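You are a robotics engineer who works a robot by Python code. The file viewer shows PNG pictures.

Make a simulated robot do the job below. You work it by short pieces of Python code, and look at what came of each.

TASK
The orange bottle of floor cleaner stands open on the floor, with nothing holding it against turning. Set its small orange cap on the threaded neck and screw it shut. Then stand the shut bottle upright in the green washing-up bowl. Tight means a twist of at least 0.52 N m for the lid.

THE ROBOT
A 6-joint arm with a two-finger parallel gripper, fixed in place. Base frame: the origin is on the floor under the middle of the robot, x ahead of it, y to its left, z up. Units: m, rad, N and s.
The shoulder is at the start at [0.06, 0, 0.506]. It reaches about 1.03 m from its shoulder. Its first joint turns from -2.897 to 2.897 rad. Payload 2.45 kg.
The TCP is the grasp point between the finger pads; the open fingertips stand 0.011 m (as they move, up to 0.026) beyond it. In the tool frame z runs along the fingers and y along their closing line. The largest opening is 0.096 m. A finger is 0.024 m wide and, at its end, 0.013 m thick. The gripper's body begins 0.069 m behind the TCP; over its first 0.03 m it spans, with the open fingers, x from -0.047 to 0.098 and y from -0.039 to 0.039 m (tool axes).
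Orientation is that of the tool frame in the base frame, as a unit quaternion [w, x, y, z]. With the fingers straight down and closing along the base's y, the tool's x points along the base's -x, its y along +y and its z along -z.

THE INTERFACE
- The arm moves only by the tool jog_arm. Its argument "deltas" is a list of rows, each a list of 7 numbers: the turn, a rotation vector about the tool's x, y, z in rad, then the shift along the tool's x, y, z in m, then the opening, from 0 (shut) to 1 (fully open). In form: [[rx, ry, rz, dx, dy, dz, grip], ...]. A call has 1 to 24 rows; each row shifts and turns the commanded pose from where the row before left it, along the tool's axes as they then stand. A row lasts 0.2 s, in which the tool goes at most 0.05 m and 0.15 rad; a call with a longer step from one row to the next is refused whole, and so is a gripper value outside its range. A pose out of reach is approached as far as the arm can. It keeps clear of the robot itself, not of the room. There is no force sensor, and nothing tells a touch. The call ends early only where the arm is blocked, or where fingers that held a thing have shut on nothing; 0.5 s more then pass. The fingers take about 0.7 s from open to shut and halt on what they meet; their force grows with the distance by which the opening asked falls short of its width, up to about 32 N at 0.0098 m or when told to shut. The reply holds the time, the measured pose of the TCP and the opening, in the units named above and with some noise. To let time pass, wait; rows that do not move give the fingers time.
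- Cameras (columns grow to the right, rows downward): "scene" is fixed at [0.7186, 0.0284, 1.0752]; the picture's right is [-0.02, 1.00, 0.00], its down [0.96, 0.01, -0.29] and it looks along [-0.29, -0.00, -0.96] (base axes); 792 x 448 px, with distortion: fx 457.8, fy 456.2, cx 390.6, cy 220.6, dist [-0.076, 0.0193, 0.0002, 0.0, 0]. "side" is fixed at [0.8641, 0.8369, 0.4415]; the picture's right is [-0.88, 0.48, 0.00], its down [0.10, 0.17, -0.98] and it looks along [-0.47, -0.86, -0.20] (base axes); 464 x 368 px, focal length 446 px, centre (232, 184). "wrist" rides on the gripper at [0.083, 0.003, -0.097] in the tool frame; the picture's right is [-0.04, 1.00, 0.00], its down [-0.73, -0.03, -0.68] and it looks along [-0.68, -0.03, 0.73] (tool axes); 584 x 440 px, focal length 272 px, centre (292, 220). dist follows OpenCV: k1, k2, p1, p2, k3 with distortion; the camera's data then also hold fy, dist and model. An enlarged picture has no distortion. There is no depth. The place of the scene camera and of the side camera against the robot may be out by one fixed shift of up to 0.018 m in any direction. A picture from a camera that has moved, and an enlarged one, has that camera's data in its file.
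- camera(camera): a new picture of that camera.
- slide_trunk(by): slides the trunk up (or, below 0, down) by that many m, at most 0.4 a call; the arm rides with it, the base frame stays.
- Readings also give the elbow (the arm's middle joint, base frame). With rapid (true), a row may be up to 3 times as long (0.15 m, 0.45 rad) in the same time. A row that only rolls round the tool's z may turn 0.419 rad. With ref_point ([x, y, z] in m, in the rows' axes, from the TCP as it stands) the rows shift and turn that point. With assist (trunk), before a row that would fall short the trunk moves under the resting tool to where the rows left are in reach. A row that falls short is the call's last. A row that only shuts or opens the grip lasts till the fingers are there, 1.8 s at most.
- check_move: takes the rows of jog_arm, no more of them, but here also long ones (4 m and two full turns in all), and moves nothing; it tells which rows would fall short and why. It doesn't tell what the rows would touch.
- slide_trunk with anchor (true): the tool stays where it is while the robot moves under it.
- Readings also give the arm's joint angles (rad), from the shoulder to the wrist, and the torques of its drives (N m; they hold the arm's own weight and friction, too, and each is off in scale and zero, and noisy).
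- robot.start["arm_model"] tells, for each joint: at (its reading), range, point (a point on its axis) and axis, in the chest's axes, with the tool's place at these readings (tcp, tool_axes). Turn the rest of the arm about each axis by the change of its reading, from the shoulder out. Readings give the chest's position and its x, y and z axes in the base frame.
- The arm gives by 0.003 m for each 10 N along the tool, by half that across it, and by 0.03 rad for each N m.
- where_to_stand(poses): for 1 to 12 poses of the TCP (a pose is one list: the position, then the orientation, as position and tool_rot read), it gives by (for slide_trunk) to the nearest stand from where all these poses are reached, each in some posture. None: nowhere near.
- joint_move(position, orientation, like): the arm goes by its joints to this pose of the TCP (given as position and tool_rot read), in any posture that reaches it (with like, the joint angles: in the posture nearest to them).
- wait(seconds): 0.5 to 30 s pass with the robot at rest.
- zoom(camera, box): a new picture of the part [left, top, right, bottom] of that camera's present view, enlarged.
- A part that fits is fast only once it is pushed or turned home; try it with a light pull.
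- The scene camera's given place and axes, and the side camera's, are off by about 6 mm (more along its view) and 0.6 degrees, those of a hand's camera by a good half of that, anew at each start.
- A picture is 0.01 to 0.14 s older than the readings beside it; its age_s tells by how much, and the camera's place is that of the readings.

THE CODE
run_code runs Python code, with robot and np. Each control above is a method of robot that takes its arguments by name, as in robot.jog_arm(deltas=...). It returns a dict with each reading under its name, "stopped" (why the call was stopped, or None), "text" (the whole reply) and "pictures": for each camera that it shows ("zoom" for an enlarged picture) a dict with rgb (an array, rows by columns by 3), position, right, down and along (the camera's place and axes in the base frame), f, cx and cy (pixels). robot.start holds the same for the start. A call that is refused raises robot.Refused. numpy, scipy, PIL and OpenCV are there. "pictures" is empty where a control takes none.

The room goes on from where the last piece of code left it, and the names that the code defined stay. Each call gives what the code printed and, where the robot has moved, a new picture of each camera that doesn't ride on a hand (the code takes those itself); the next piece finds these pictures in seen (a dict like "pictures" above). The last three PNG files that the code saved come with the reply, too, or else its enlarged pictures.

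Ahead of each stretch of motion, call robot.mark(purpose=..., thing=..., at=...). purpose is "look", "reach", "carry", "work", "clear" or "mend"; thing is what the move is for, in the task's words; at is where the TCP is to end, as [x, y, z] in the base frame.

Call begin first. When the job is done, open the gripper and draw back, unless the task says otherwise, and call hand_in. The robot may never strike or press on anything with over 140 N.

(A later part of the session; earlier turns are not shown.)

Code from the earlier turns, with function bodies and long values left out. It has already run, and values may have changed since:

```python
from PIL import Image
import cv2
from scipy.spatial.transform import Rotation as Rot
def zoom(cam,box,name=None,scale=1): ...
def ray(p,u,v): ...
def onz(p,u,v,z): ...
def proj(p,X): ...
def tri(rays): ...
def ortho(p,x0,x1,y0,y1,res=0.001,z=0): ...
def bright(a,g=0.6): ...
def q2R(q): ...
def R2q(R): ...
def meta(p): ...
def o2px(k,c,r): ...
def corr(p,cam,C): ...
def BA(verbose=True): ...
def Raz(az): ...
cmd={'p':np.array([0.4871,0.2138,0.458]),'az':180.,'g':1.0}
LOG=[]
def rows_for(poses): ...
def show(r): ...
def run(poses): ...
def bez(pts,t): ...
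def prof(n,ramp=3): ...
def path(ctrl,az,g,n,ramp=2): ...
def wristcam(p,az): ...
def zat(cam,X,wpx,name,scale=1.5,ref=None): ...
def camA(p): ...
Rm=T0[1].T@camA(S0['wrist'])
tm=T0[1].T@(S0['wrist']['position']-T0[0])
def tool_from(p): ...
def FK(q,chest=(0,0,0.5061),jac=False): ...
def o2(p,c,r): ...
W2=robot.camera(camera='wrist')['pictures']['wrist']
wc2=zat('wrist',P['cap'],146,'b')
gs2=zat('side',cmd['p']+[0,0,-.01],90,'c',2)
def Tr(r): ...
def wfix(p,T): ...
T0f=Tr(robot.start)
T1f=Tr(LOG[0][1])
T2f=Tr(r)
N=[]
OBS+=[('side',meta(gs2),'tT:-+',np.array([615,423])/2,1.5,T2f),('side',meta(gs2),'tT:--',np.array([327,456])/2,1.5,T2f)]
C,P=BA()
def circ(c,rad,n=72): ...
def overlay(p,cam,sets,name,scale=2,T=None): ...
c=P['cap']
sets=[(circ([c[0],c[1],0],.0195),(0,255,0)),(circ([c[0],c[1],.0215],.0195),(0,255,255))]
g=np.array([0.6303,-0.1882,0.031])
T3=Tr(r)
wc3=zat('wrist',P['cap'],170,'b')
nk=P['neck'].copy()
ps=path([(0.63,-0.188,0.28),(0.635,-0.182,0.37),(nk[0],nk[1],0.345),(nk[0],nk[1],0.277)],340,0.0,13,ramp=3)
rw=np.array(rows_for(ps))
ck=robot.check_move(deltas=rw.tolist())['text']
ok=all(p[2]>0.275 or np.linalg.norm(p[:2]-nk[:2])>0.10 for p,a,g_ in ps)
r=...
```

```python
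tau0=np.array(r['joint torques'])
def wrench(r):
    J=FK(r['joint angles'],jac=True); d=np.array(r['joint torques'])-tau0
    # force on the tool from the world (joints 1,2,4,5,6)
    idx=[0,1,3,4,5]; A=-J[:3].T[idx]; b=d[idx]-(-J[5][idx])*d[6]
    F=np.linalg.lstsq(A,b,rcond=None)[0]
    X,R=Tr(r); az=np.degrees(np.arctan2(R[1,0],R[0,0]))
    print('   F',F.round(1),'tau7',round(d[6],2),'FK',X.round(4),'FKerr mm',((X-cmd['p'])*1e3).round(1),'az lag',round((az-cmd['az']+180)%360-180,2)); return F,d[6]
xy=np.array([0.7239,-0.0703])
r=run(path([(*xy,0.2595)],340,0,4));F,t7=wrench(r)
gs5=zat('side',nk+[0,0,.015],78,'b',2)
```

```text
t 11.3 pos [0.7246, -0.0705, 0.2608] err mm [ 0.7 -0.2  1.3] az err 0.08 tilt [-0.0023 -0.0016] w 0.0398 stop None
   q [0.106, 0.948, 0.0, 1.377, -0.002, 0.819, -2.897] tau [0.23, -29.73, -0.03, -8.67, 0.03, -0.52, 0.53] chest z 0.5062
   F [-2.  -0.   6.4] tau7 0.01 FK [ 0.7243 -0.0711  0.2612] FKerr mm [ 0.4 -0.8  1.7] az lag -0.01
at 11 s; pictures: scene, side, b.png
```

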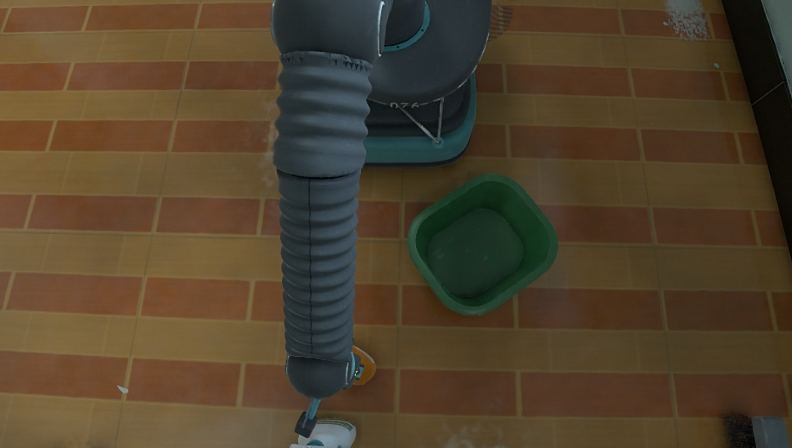

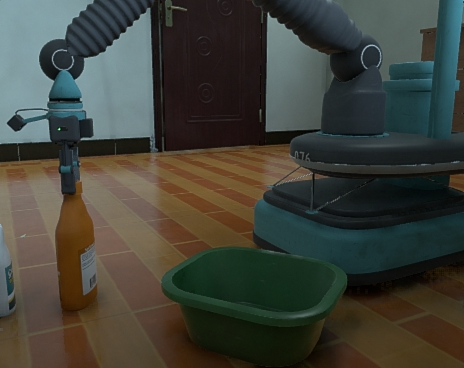

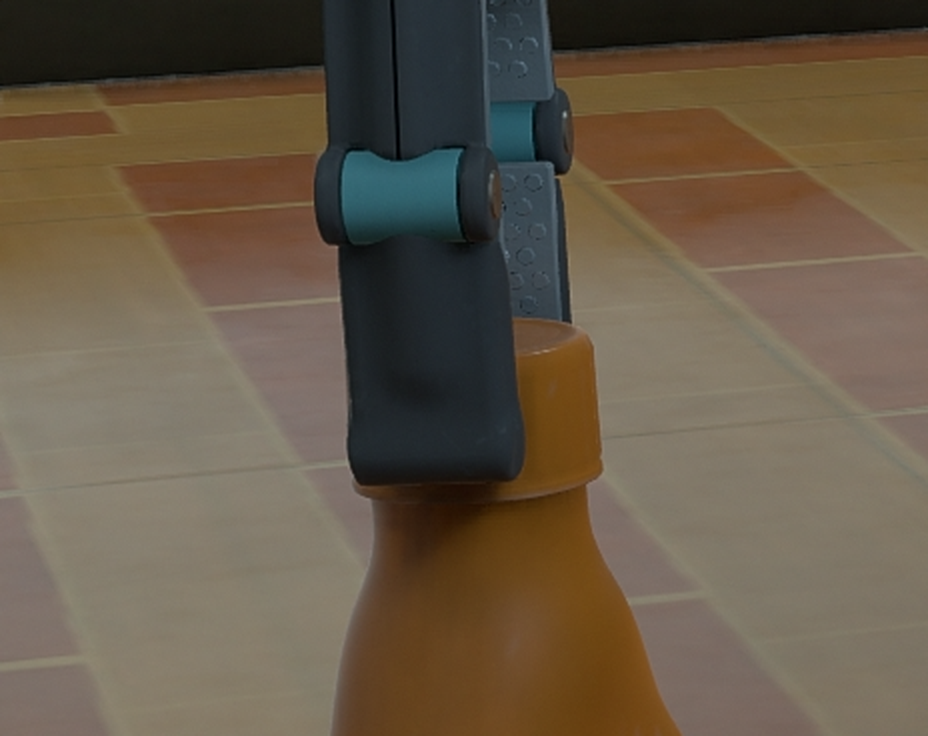

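```python
LB=[40,240,118,316]
lab0=zoom('side',LB)
def labshift(name='c'):
    p=zoom('side',LB); a=cv2.cvtColor(lab0['rgb'],cv2.COLOR_RGB2GRAY);b=cv2.cvtColor(p['rgb'],cv2.COLOR_RGB2GRAY)
    out=[]
    for im in (lab0['rgb'],p['rgb']):
        e=[]
        for row in range(130,200,5):
            bl=im[row,140:330,2].astype(float); i=np.argmax(bl>45)
            e.append(140+i-1+(45-bl[i-1])/(bl[i]-bl[i-1]+1e-6))
        out.append(np.mean(e))
    Image.fromarray(bright(np.hstack([lab0['rgb'],p['rgb']]))).save(name+'.png')
    print('   label edge px',np.round(out,2)); return out[1]-out[0]
def turn(deg,z,n,ramp=1):
    p0=cmd['p'].copy();a0=cmd['az']
    return run([(p0+(np.array([*xy,z])-p0)*u,a0-deg*u,0.0) for u in prof(n,ramp)])
robot.mark(purpose='work',thing='small orange cap',at=[0.724,-0.070,0.256])
r=turn(120,0.2570,16);F,t7=wrench(r)
labshift();wn=zat('wrist',nk+[0,0,.008],170,'a');gs5=zat('side',nk+[0,0,.015],78,'b',2)
```

```text
t 14.9 pos [0.7233, -0.0711, 0.259] err mm [-0.6 -0.8  2. ] az err -0.01 tilt [-0.0077  0.0036] w 0.0398 stop None
   q [0.106, 0.951, 0.0, 1.374, 0.002, 0.824, -0.806] tau [0.47, -28.63, 0.51, -8.06, 0.1, -1.06, 0.57] chest z 0.5062
   F [-2.6  0.3  8.4] tau7 0.05 FK [ 0.7239 -0.0704  0.2601] FKerr mm [-0.  -0.1  3.1] az lag 0.03
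   label edge px [244.83 241.82]
at 15 s; pictures: scene, side, c.png, a.png, b.png
```

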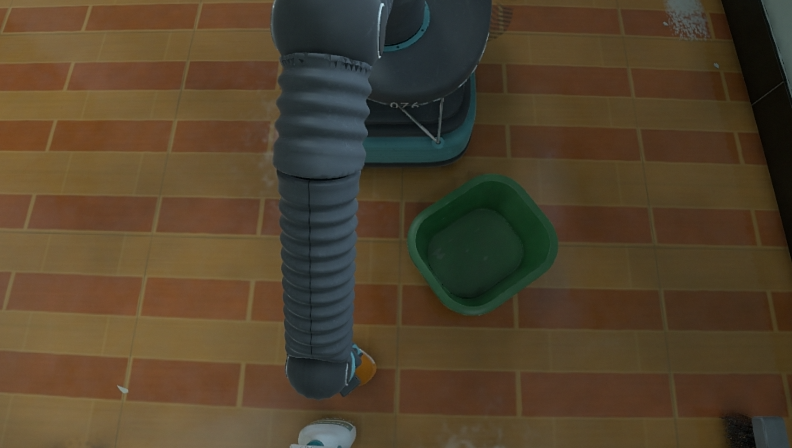

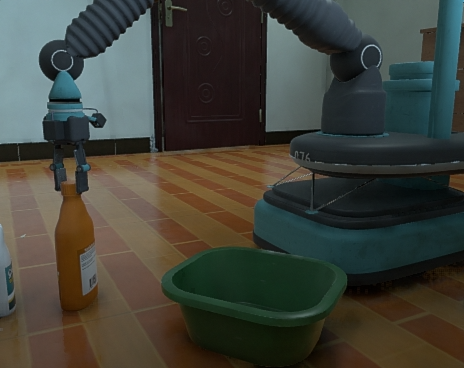

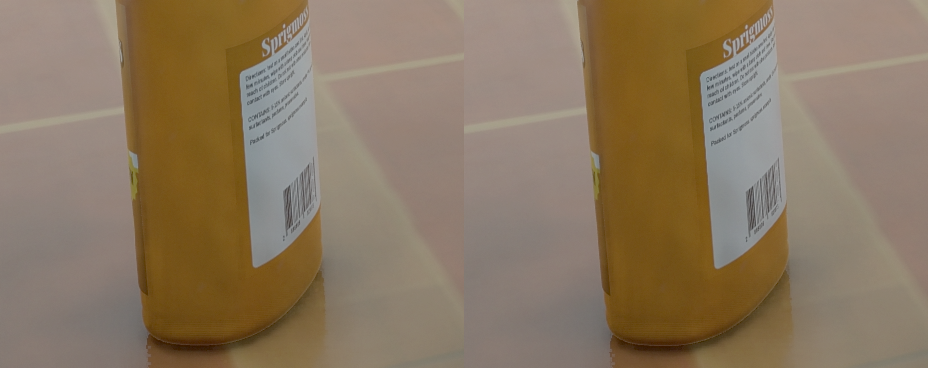

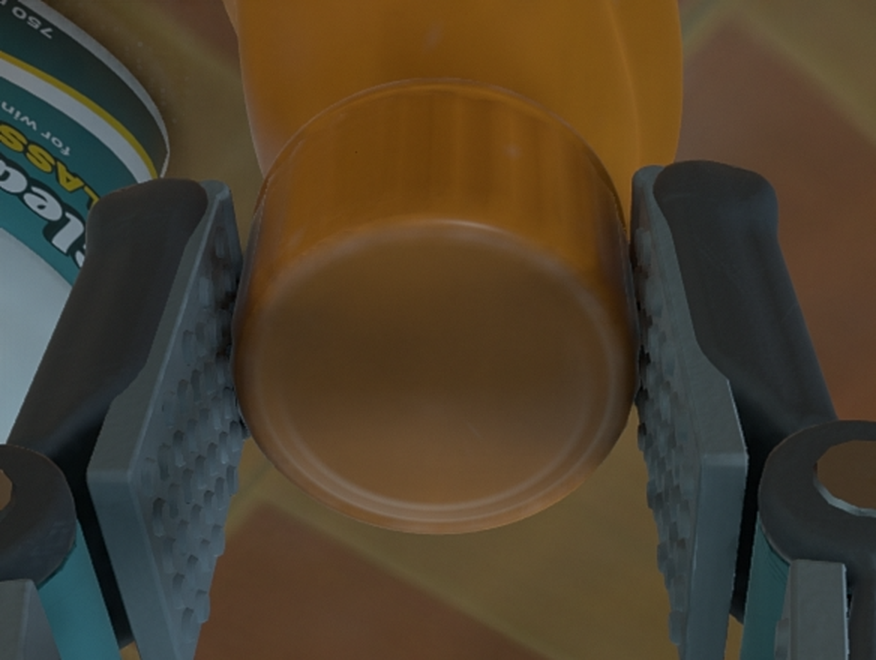

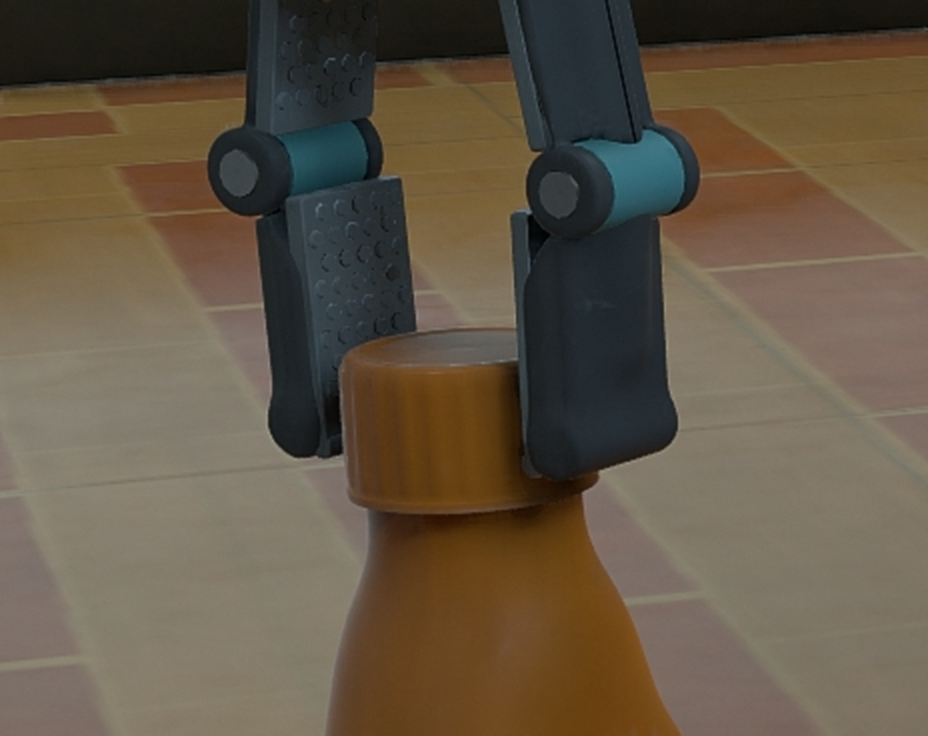

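```python
r=turn(120,0.2525,16);F,t7=wrench(r)
labshift();wn=zat('wrist',nk+[0,0,.008],170,'a');gs5=zat('side',nk+[0,0,.015],78,'b',2)
```

```text
t 18.4 pos [0.7254, -0.0704, 0.2586] err mm [ 1.5 -0.1  6.1] az err 0.07 tilt [ 0.0015 -0.0013] w 0.0398 stop None
   q [0.105, 0.951, 0.0, 1.377, -0.003, 0.812, 1.295] tau [1.24, -24.62, 0.27, -6.04, -0.07, -0.95, 0.53] chest z 0.5062
   F [-2.   1.4 14.2] tau7 0.01 FK [ 0.7251 -0.0706  0.2591] FKerr mm [ 1.2 -0.3  6.6] az lag -0.1
   label edge px [244.83 239.22]
at 18 s; pictures: scene, side, c.png, a.png, b.png
```

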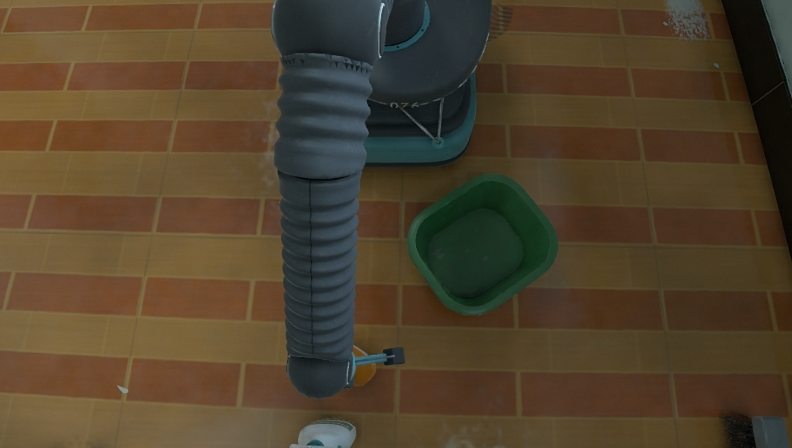

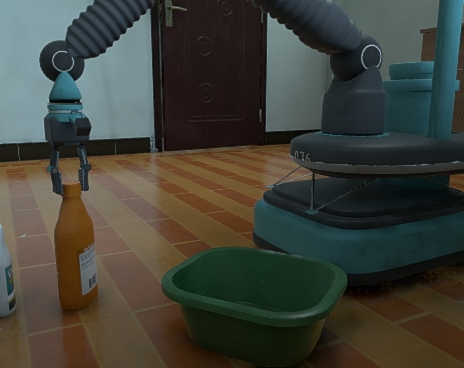

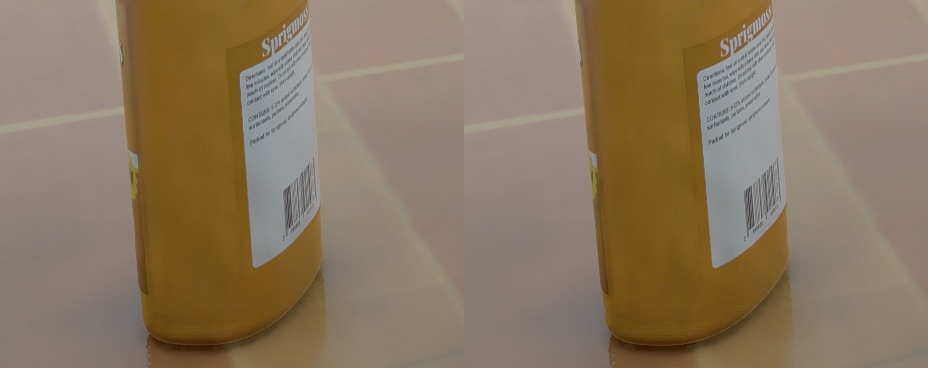

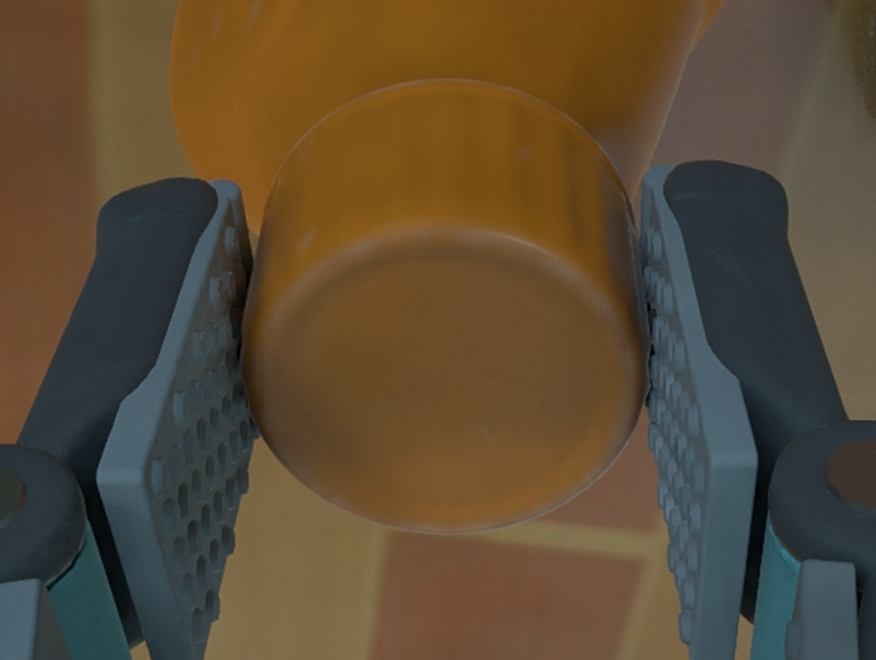

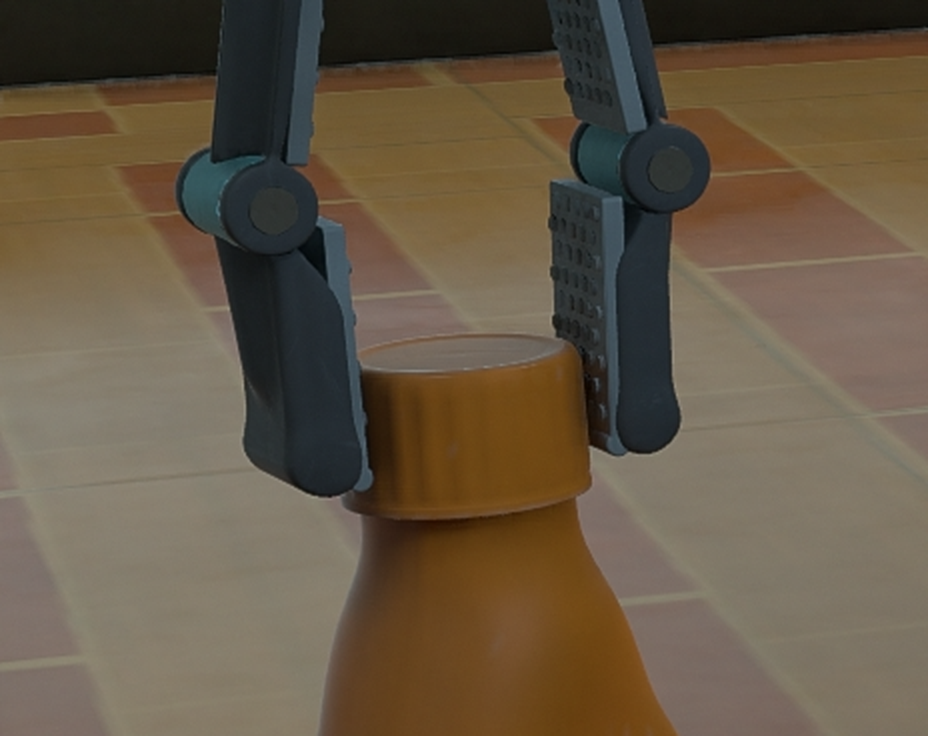

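```python
xy=np.array([0.7228,-0.0703])
last=-5.6
for z in (0.2505,0.2500,0.2497):
    r=turn(31.5,z,5);F,t7=wrench(r)
    s=labshift()
    if abs(t7)>0.2 or abs(s-last)>8 or r['stopped']: break
    last=s
wn=zat('wrist',nk+[0,0,.008],170,'a');gs5=zat('side',nk+[0,0,.015],78,'b',2)
```

```text
t 19.7 pos [0.7245, -0.0706, 0.2596] err mm [ 1.7 -0.3  9.1] az err 0.4 tilt [ 0.0062 -0.0055] w 0.0398 stop None
   q [0.105, 0.953, 0.0, 1.379, -0.007, 0.806, 1.841] tau [0.72, -21.37, 0.44, -4.56, 0.6, -0.24, 0.71] chest z 0.5062
   F [-1.   0.1 18.5] tau7 0.19 FK [ 0.725  -0.0713  0.2572] FKerr mm [ 2.2 -1.   6.7] az lag 0.28
   label edge px [244.83 193.58]
at 20 s; pictures: scene, side, c.png, a.png, b.png
```

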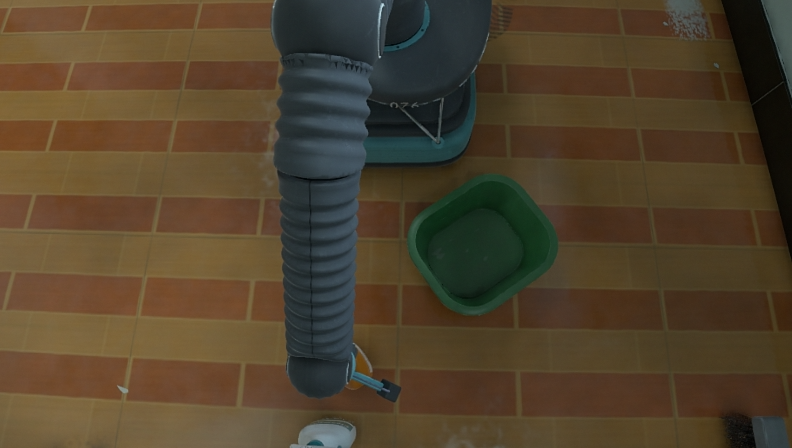

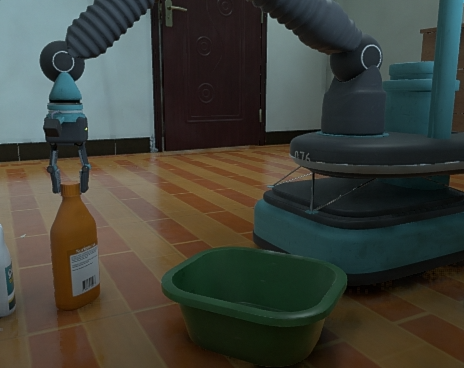

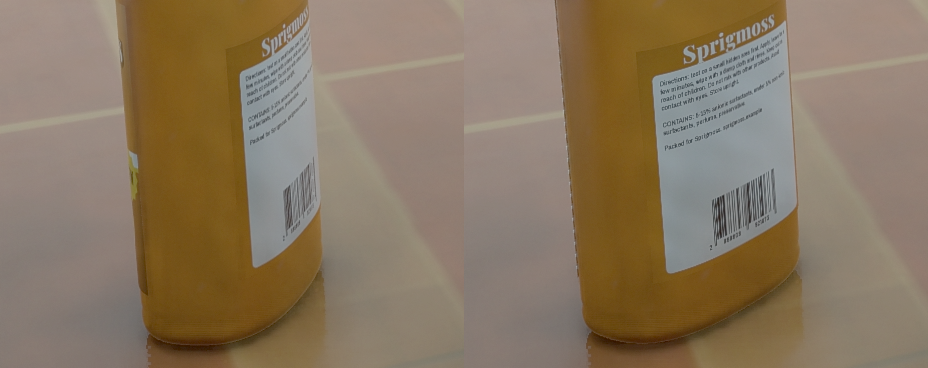

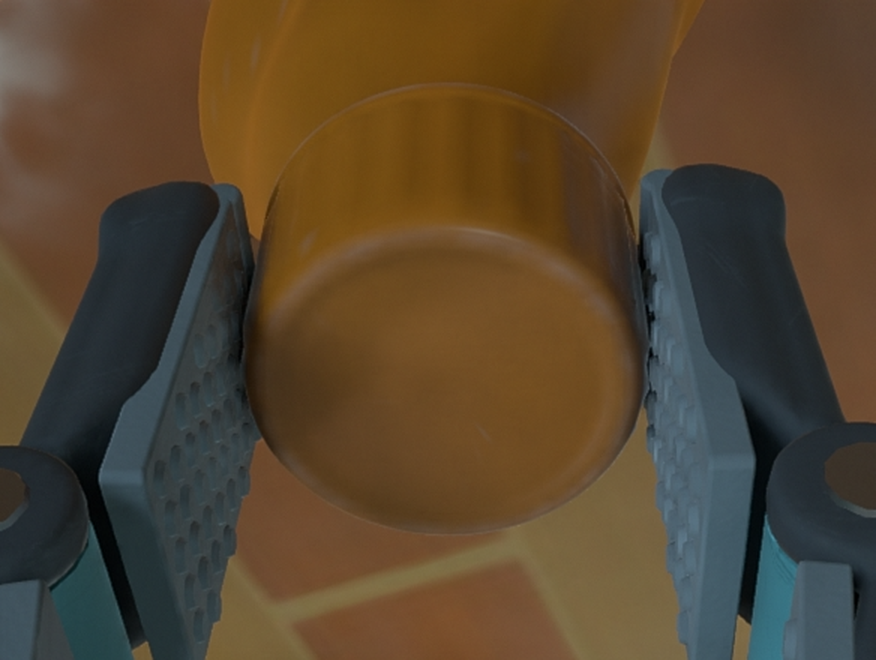

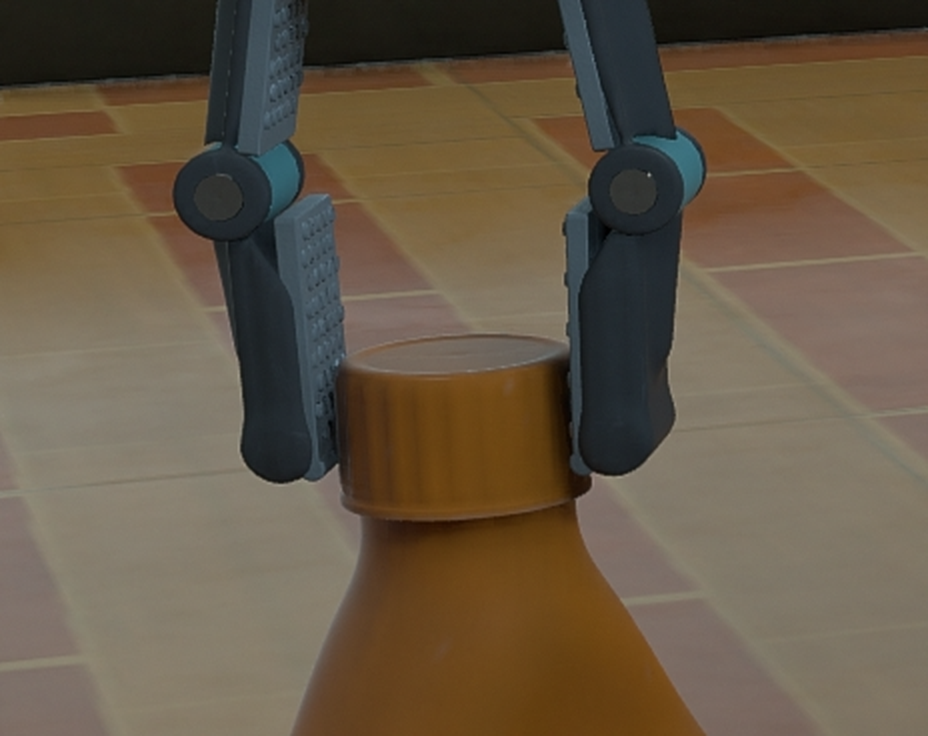

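```python
wnA=wn; labA=zoom('side',LB)
r=robot.wait(seconds=0.5);show(r);wrench(r);labshift()
for c_,l in LOG: print(l['clock'],c_['p'].round(4),round(c_['az'],1),l['joint torques'])
```

```text
t 20.2 pos [0.7245, -0.0706, 0.2596] err mm [ 1.7 -0.3  9.1] az err 0.31 tilt [ 0.0062 -0.0055] w 0.0398 stop None
   q [0.105, 0.953, 0.0, 1.379, -0.007, 0.808, 1.841] tau [0.29, -20.97, -0.03, -5.01, 0.44, -0.28, 0.83] chest z 0.5062
   F [-2.4 -0.4 19.5] tau7 0.31 FK [ 0.7245 -0.0712  0.2572] FKerr mm [ 1.7 -0.9  6.7] az lag 0.28
   label edge px [244.83 193.23]
2.8 [ 0.605  -0.1369  0.2885] 233.0 [-0.21, -28.32, 0.24, -9.0, 0.29, -0.24, 0.45]
5.2 [ 0.6308 -0.187   0.062 ] 260.0 [0.55, -34.13, 0.27, -6.75, -0.02, -0.21, 0.63]
7.2 [ 0.6303 -0.1882  0.031 ] 260 [0.23, -33.91, 0.16, -7.41, 0.02, -0.26, 0.5]
10.3 [ 0.7239 -0.0703  0.277 ] 340.0 [0.4, -33.55, 0.25, -9.61, 0.01, -0.24, 0.52]
11.3 [ 0.7239 -0.0703  0.2595] 340.0 [0.23, -29.73, -0.03, -8.67, 0.03, -0.52, 0.53]
14.9 [ 0.7239 -0.0703  0.257 ] 220.0 [0.47, -28.63, 0.51, -8.06, 0.1, -1.06, 0.57]
18.4 [ 0.7239 -0.0703  0.2525] 100.0 [1.24, -24.62, 0.27, -6.04, -0.07, -0.95, 0.53]
19.7 [ 0.7228 -0.0703  0.2505] 68.5 [0.72, -21.37, 0.44, -4.56, 0.6, -0.24, 0.71]
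at 20 s; pictures: scene, side, c.png
```

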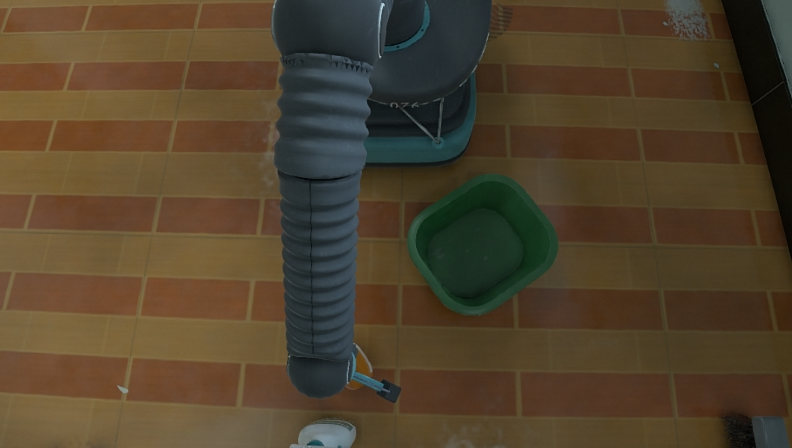

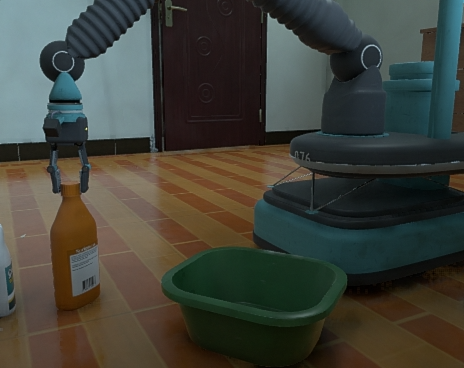

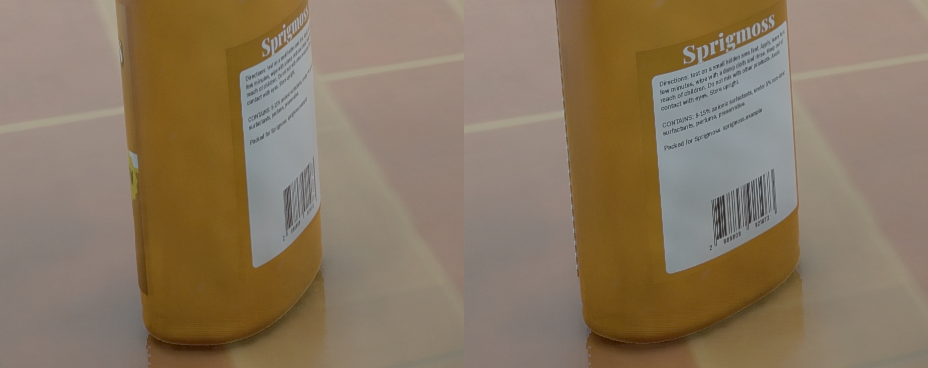

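```python
NB=[32,153,110,214]
n0=zoom('side',NB)
def tshift(a,b,box,m=25):
    l,t,r_,b_=box; A=cv2.GaussianBlur(a['rgb'],(0,0),1)[t:b_,l:r_];B=cv2.GaussianBlur(b['rgb'],(0,0),1)[t-m:b_+m,l-m:r_+m]
    M=cv2.matchTemplate(B,A,cv2.TM_CCOEFF_NORMED);_,mx,_,(x,y)=cv2.minMaxLoc(M)
    f=lambda a,b,c:(a-c)/(2*(a-2*b+c))
    try: return np.array([x+f(*M[y,x-1:x+2])-m,y+f(*M[y-1:y+2,x])-m]).round(2),round(mx,2)
    except Exception: return np.array([x-m,y-m]),round(mx,2)
def look():
    n1=zoom('side',NB); print('   neck shift px (3.2/mm; right=-x)',tshift(n0,n1,(160,245,310,300)),'cap top',tshift(n0,n1,(190,160,270,195),8))
    Image.fromarray(bright(np.hstack([n0['rgb'],n1['rgb']]),.7)).resize((1392,552),Image.LANCZOS).save('b.png')
    w=zoom('wrist',[200,105,370,233]); Image.fromarray(bright(np.hstack([w0['rgb'],w['rgb']]),.7)).save('a.png')
    labshift(); return n1,w
w0=zoom('wrist',[200,105,370,233])
xy=np.array([0.7215,-0.0701])
r=turn(0,0.2450,3);wrench(r);n1,w1=look()
print('finger',tshift(n0,n1,(80,60,160,130)),tshift(n0,n1,(285,55,360,125)))
```

```text
t 21.0 pos [0.7241, -0.0704, 0.2595] err mm [ 2.6 -0.3 14.5] az err 0.22 tilt [ 0.0062 -0.0055] w 0.0398 stop None
   q [0.105, 0.951, 0.0, 1.382, -0.007, 0.803, 1.843] tau [0.32, -14.0, 0.25, -1.25, 0.35, 0.16, 0.72] chest z 0.5063
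   F [-0.7 -0.4 29.3] tau7 0.2 FK [ 0.7248 -0.0712  0.2577] FKerr mm [ 3.3 -1.1 12.7] az lag 0.16
   neck shift px (3.2/mm; right=-x) (array([0.43, 0.01], dtype=float32), 1.0) cap top (array([0.55, 0.02], dtype=float32), 1.0)
   label edge px [244.83 193.24]
finger (array([ 0.53, -0.  ], dtype=float32), 0.99) (array([0.5 , 0.16], dtype=float32), 0.99)
at 21 s; pictures: scene, side, b.png, a.png, c.png
```

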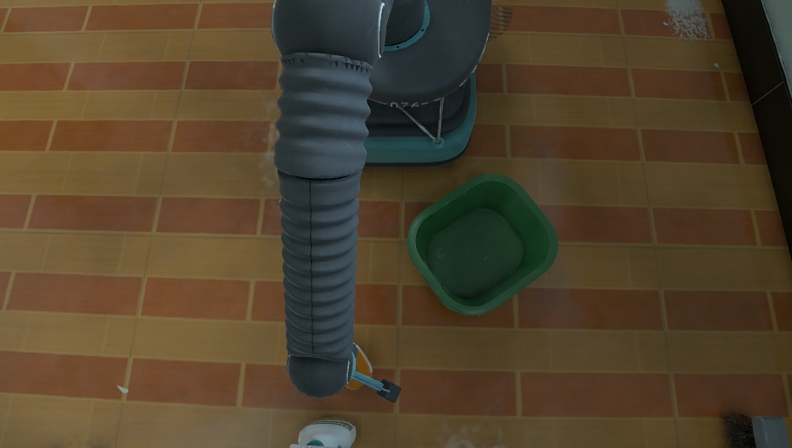

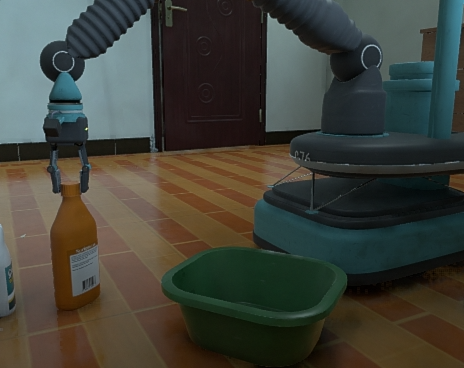

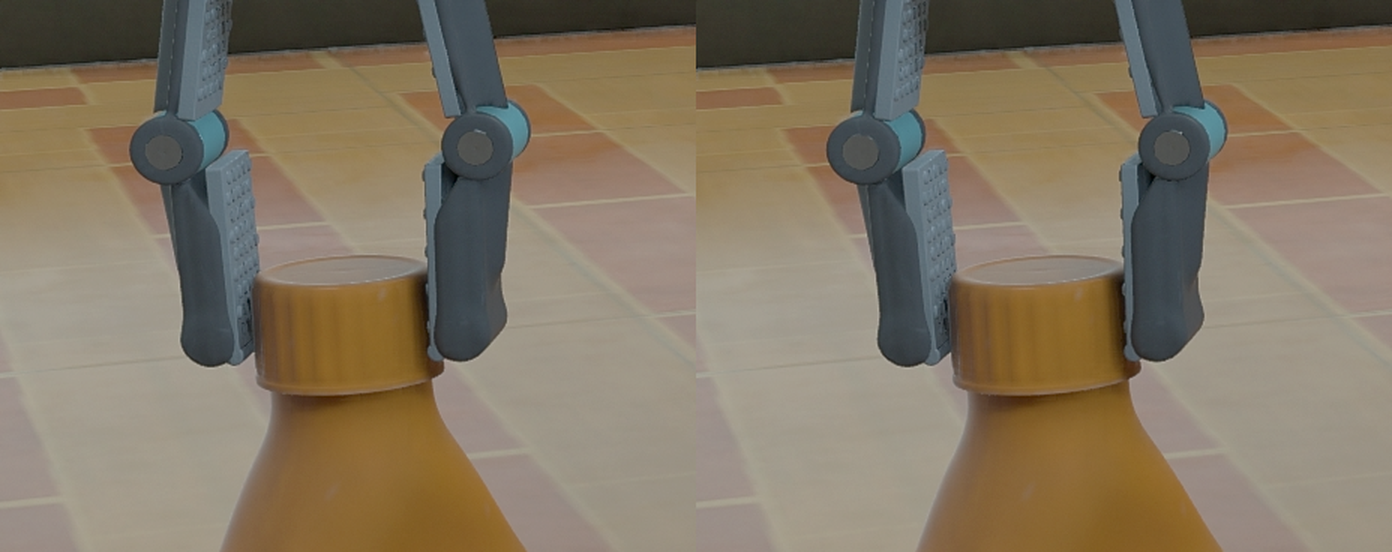

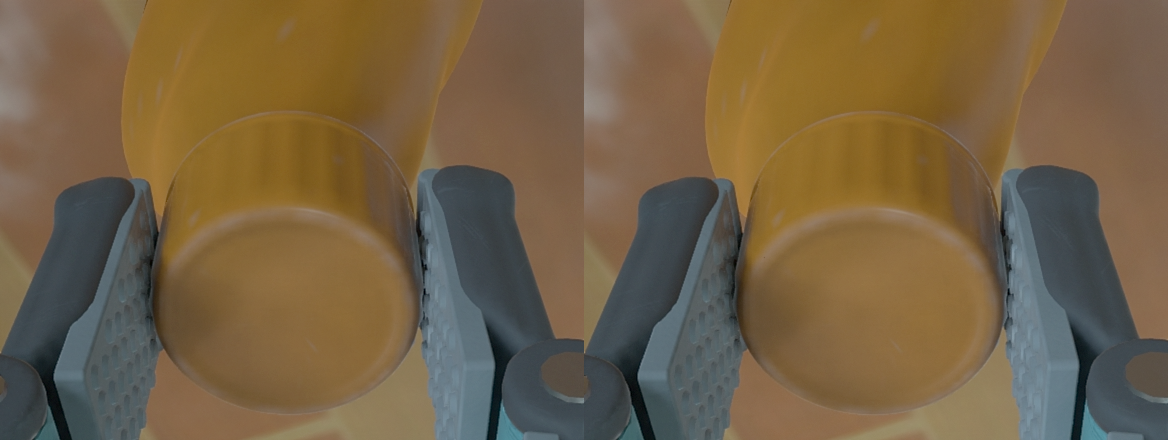

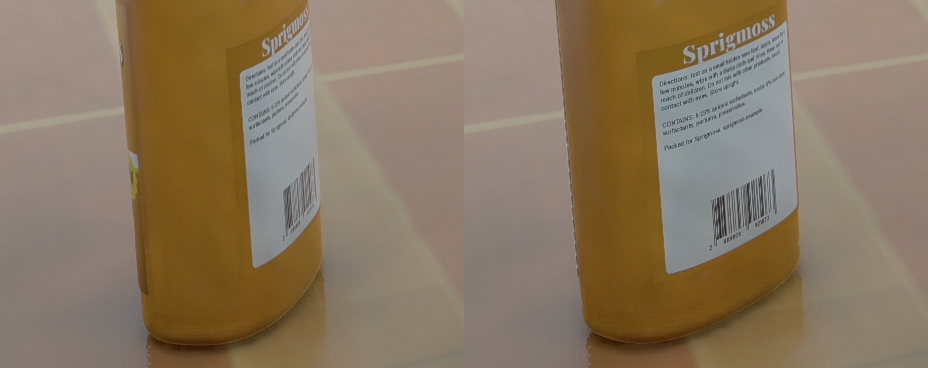

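```python
xy=np.array([0.7196,-0.0699])
r=turn(0,0.2365,3);F,t7=wrench(r);n1,w1=look()
fs=tshift(n0,n1,(80,60,160,130));print('finger',fs,tshift(n0,n1,(285,55,360,125)))
if abs(fs[0][1])<3 and abs(fs[0][0])<4 and not r['stopped']:
    r=turn(10,0.2365,4);F,t7=wrench(r);n1,w1=look()
```

```text
t 21.8 pos [0.724, -0.07, 0.2545] err mm [ 4.4 -0.1 18. ] az err -0.1 tilt [ 0.0167 -0.0104] w 0.0398 stop None
   q [0.103, 0.955, 0.0, 1.391, -0.009, 0.782, 1.85] tau [0.12, -7.31, 0.19, 1.55, 0.04, 0.9, 0.53] chest z 0.5061
   F [-0.1 -0.4 38.9] tau7 0.01 FK [ 0.7244 -0.0701  0.2521] FKerr mm [ 4.8 -0.2 15.6] az lag -0.04
   neck shift px (3.2/mm; right=-x) (array([1.11, 1.36], dtype=float32), 0.92) cap top (array([1.49, 0.16], dtype=float32), 1.0)
   label edge px [244.83 193.24]
finger (array([ 2.06, 10.89], dtype=float32), 0.98) (array([ 3.69, 12.77], dtype=float32), 0.97)
at 22 s; pictures: scene, side, b.png, a.png, c.png
```

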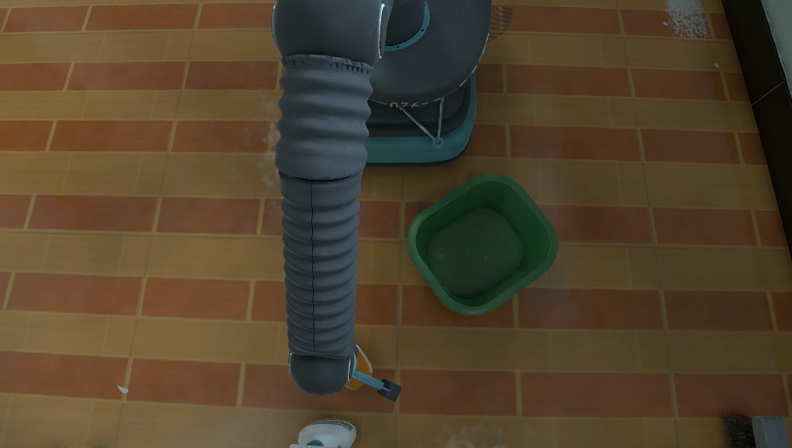

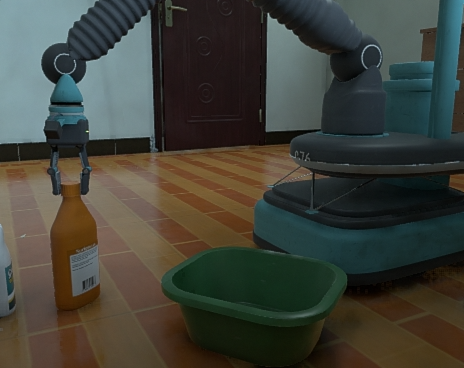

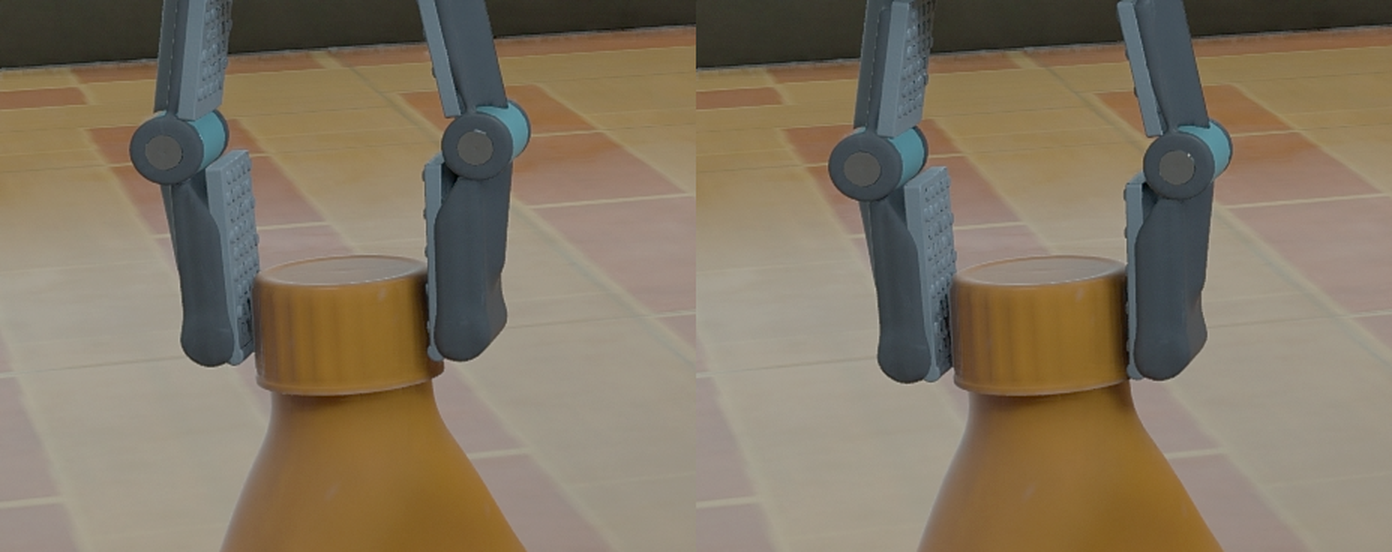

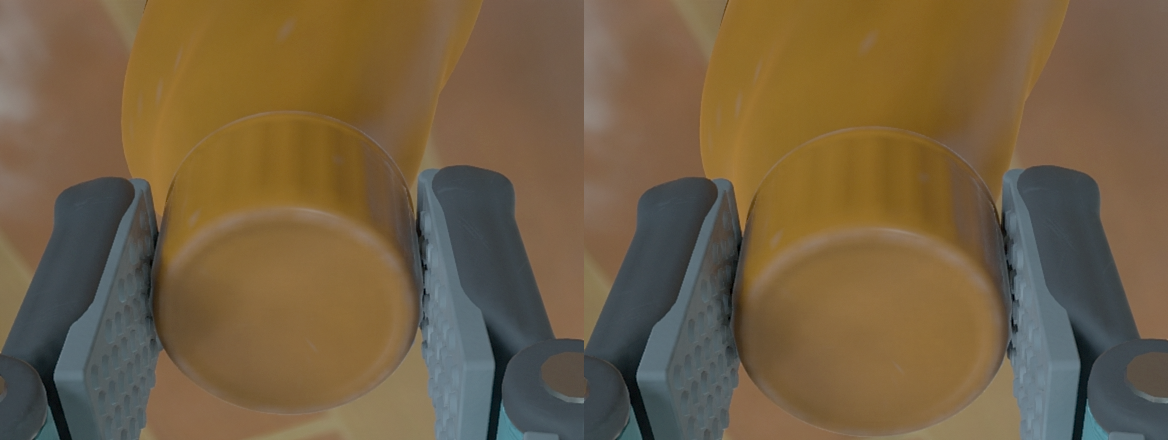

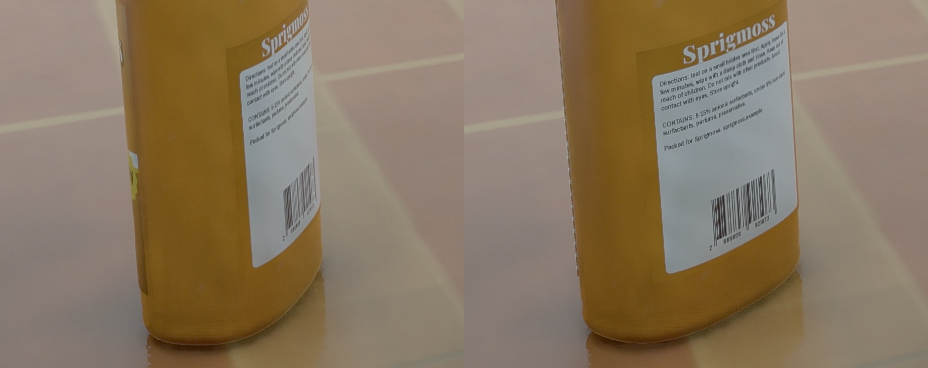

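```python
w_pre=w1; lab_pre=zoom('side',LB)
xy=np.array([0.7213,-0.0701])
p0=cmd['p'].copy();p1=np.array([*xy,0.2411]);a0=cmd['az']
ps=[((p0+p1)/2,a0,0),(p1,a0,0)]+[(p1,a0-d,0) for d in np.cumsum([1.5,2,2,1.5,0.7,0.3])]
r=run(ps);F,t7=wrench(r);n1,w1=look()
print('finger',tshift(n0,n1,(80,60,160,130)))
```

```text
t 23.8 pos [0.7236, -0.0705, 0.2545] err mm [ 2.3 -0.4 13.4] az err 0.43 tilt [ 0.0075 -0.0049] w 0.0398 stop None
   q [0.106, 0.955, 0.0, 1.388, -0.003, 0.789, 1.976] tau [0.84, -16.57, 0.38, -2.05, 0.37, -0.34, 0.87] chest z 0.506
   F [-0.6  0.2 25.7] tau7 0.35 FK [ 0.7241 -0.0712  0.2529] FKerr mm [ 2.8 -1.1 11.8] az lag 0.33
   neck shift px (3.2/mm; right=-x) (array([4.96, 2.29], dtype=float32), 0.84) cap top (array([ 0.93, -0.06], dtype=float32), 0.99)
   label edge px [244.83 184.59]
finger (array([ 8.46, 11.26], dtype=float32), 0.85)
at 24 s; pictures: scene, side, b.png, a.png, c.png
```

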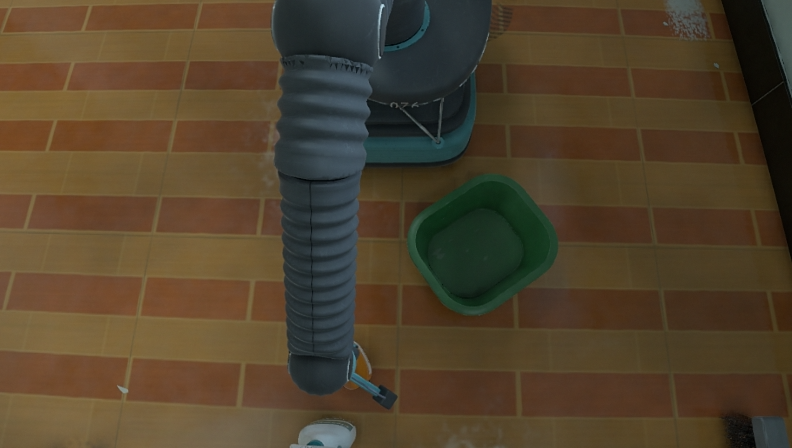

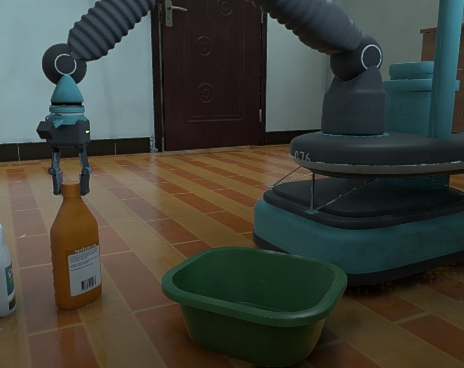

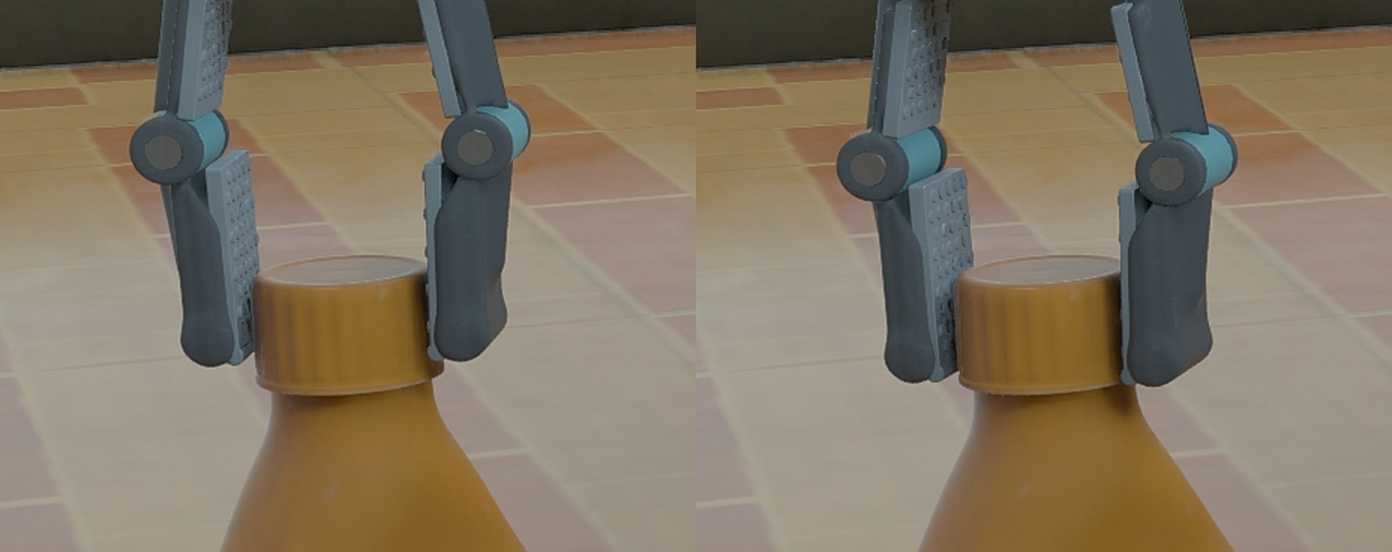

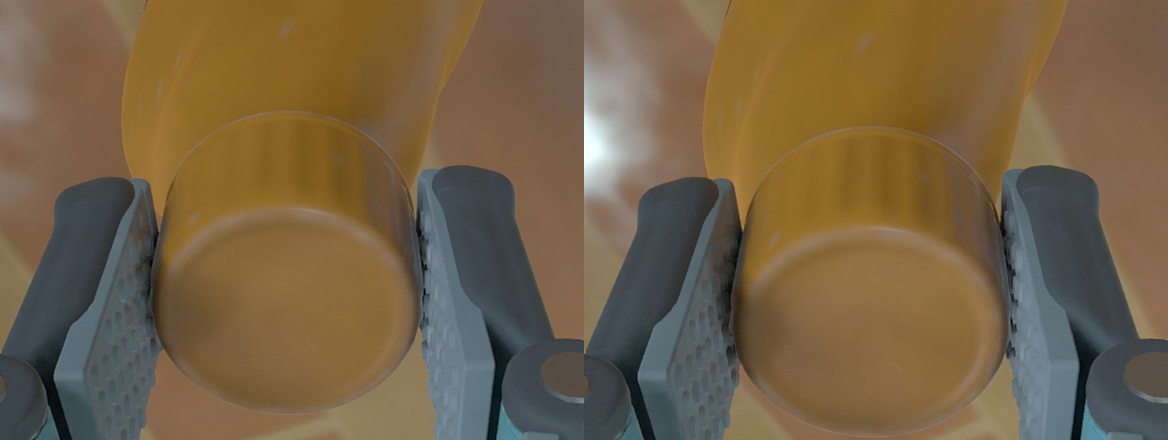

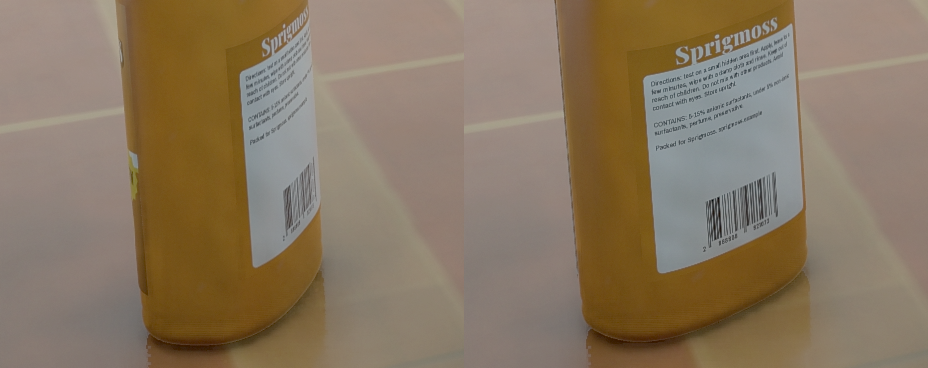

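```python
idx=[0,1,3,4,5,6]
D=[];TT=[]
for c_,l in LOG[3:]:
    X,R=Tr(l); e=np.r_[X-c_['p'],Rot.from_matrix(R@Raz(c_['az']).T).as_rotvec()]
    e2=np.r_[np.array(l['position'])-c_['p'],Rot.from_matrix(q2R(l['tool_rot'])@Raz(c_['az']).T).as_rotvec()]
    J=FK(l['joint angles'],jac=True)[:,idx]; dq=np.linalg.solve(J,e); dt=(np.array(l['joint torques'])-tau0)[idx]
    D.append(dq);TT.append(dt)
    print(l['clock'],'e',(e*1e3).round(1),'read',(e2*1e3).round(1),'\n     dq',(dq*1e3).round(1),'dtau',dt.round(2),'W',np.linalg.solve(-J.T,dt).round(2))
D=np.array(D);TT=np.array(TT)
for j in range(6): print(idx[j],np.polyfit(-TT[:,j],D[:,j],1))
print(J.round(3))
```

```text
10.3 e [-0.1 -0.2 -0.5 -1.9  2.6  1.4] read [ 0.2 -0.5 -0.3 -3.9  0.7  1.3] 
     dq [-0.4  1.7 -2.  -2.8  2.7  0.8] dtau [0. 0. 0. 0. 0. 0.] W [ 0.  0.  0. -0. -0.  0.]
11.3 e [ 0.4 -0.8  1.7 -1.1  2.5 -0.2] read [ 0.7 -0.2  1.3 -1.6  2.3  1.3] 
     dq [ 0.6 -0.5 -4.2 -1.8  7.1  0.8] dtau [-0.17  3.82  0.94  0.02 -0.28  0.01] W [-3.    0.05  6.24  0.   -0.39  0.01]
14.9 e [-0.  -0.1  3.1  2.4  7.2  0.5] read [-0.6 -0.8  2.   3.6  7.7 -0.2] 
     dq [ 0.7 -1.5 -6.7  2.1 15.6 -2.6] dtau [ 0.07  4.92  1.55  0.09 -0.82  0.05] W [-1.19  0.15  8.62 -0.03  0.55  0.05]
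18.4 e [ 1.2 -0.3  6.6 -2.2 -1.4 -1.7] read [ 1.5 -0.1  6.1 -1.3 -1.5  1.2] 
     dq [-0.4 -8.7 -2.8 -2.8  9.8  4. ] dtau [ 0.84  8.93  3.57 -0.08 -0.71  0.01] W [-5.100e-01  1.300e+00  1.445e+01 -9.000e-02  5.900e-01  1.000e-02]
19.7 e [ 2.2 -1.   6.7 -5.3 -3.1  4.8] read [ 1.7 -0.3  9.1 -5.5 -6.2  7.1] 
     dq [-0.6 -7.6 -5.3 -6.8  9.3  0.3] dtau [ 0.32 12.18  5.05  0.59  0.    0.19] W [-2.32  0.44 18.33 -0.71 -0.44  0.19]
21.0 e [ 3.3 -1.1 12.7 -5.5 -5.1  2.9] read [ 2.6 -0.3 14.5 -5.5 -6.2  3.8] 
     dq [ -0.5 -15.8  -7.2  -6.7  17.3   2.2] dtau [-0.08 19.55  8.36  0.34  0.4   0.2 ] W [-3.63 -0.05 28.85 -0.28 -1.14  0.2 ]
21.8 e [  4.8  -0.2  15.6  -7.6 -12.9  -0.6] read [  4.4  -0.1  18.  -10.4 -16.7  -1.8] 
     dq [ -2.5 -21.4  -4.5  -8.8  12.3   9.2] dtau [-2.800e-01  2.624e+01  1.116e+01  3.000e-02  1.140e+00  1.000e-02] W [-6.200e+00  1.800e-01  3.805e+01 -1.200e-01 -2.390e+00  3.000e-02]
23.8 e [ 2.8 -1.1 11.8 -3.  -9.4  5.7] read [ 2.3 -0.4 13.4 -4.9 -7.5  7.4] 
     dq [  0.5 -17.3  -1.   -2.8   8.6  -4.3] dtau [ 0.44 16.98  7.56  0.36 -0.1   0.35] W [-0.5   0.19 25.68 -0.18  0.06  0.35]
0 [-0.00078183 -0.00041948]
1 [0.00093875 0.00197551]
3 [ 7.11447783e-05 -3.84996530e-03]
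4 [ 0.00531669 -0.00289566]
5 [-0.00079751  0.01037665]
6 [0.01771127 0.00311063]
[[-0.071 -0.252 -0.458  0.016 -0.22   0.   ]
 [-0.664  0.027  0.049  0.156  0.023  0.   ]
 [-0.    -0.668 -0.305 -0.    -0.002  0.   ]
 [ 0.     0.106  0.106  0.712  0.104  0.009]
 [ 0.     0.994  0.994 -0.076  0.995 -0.003]
 [-1.     0.     0.    -0.698 -0.002 -1.   ]]
at 24 s; pictures: none, as the robot has not moved
```

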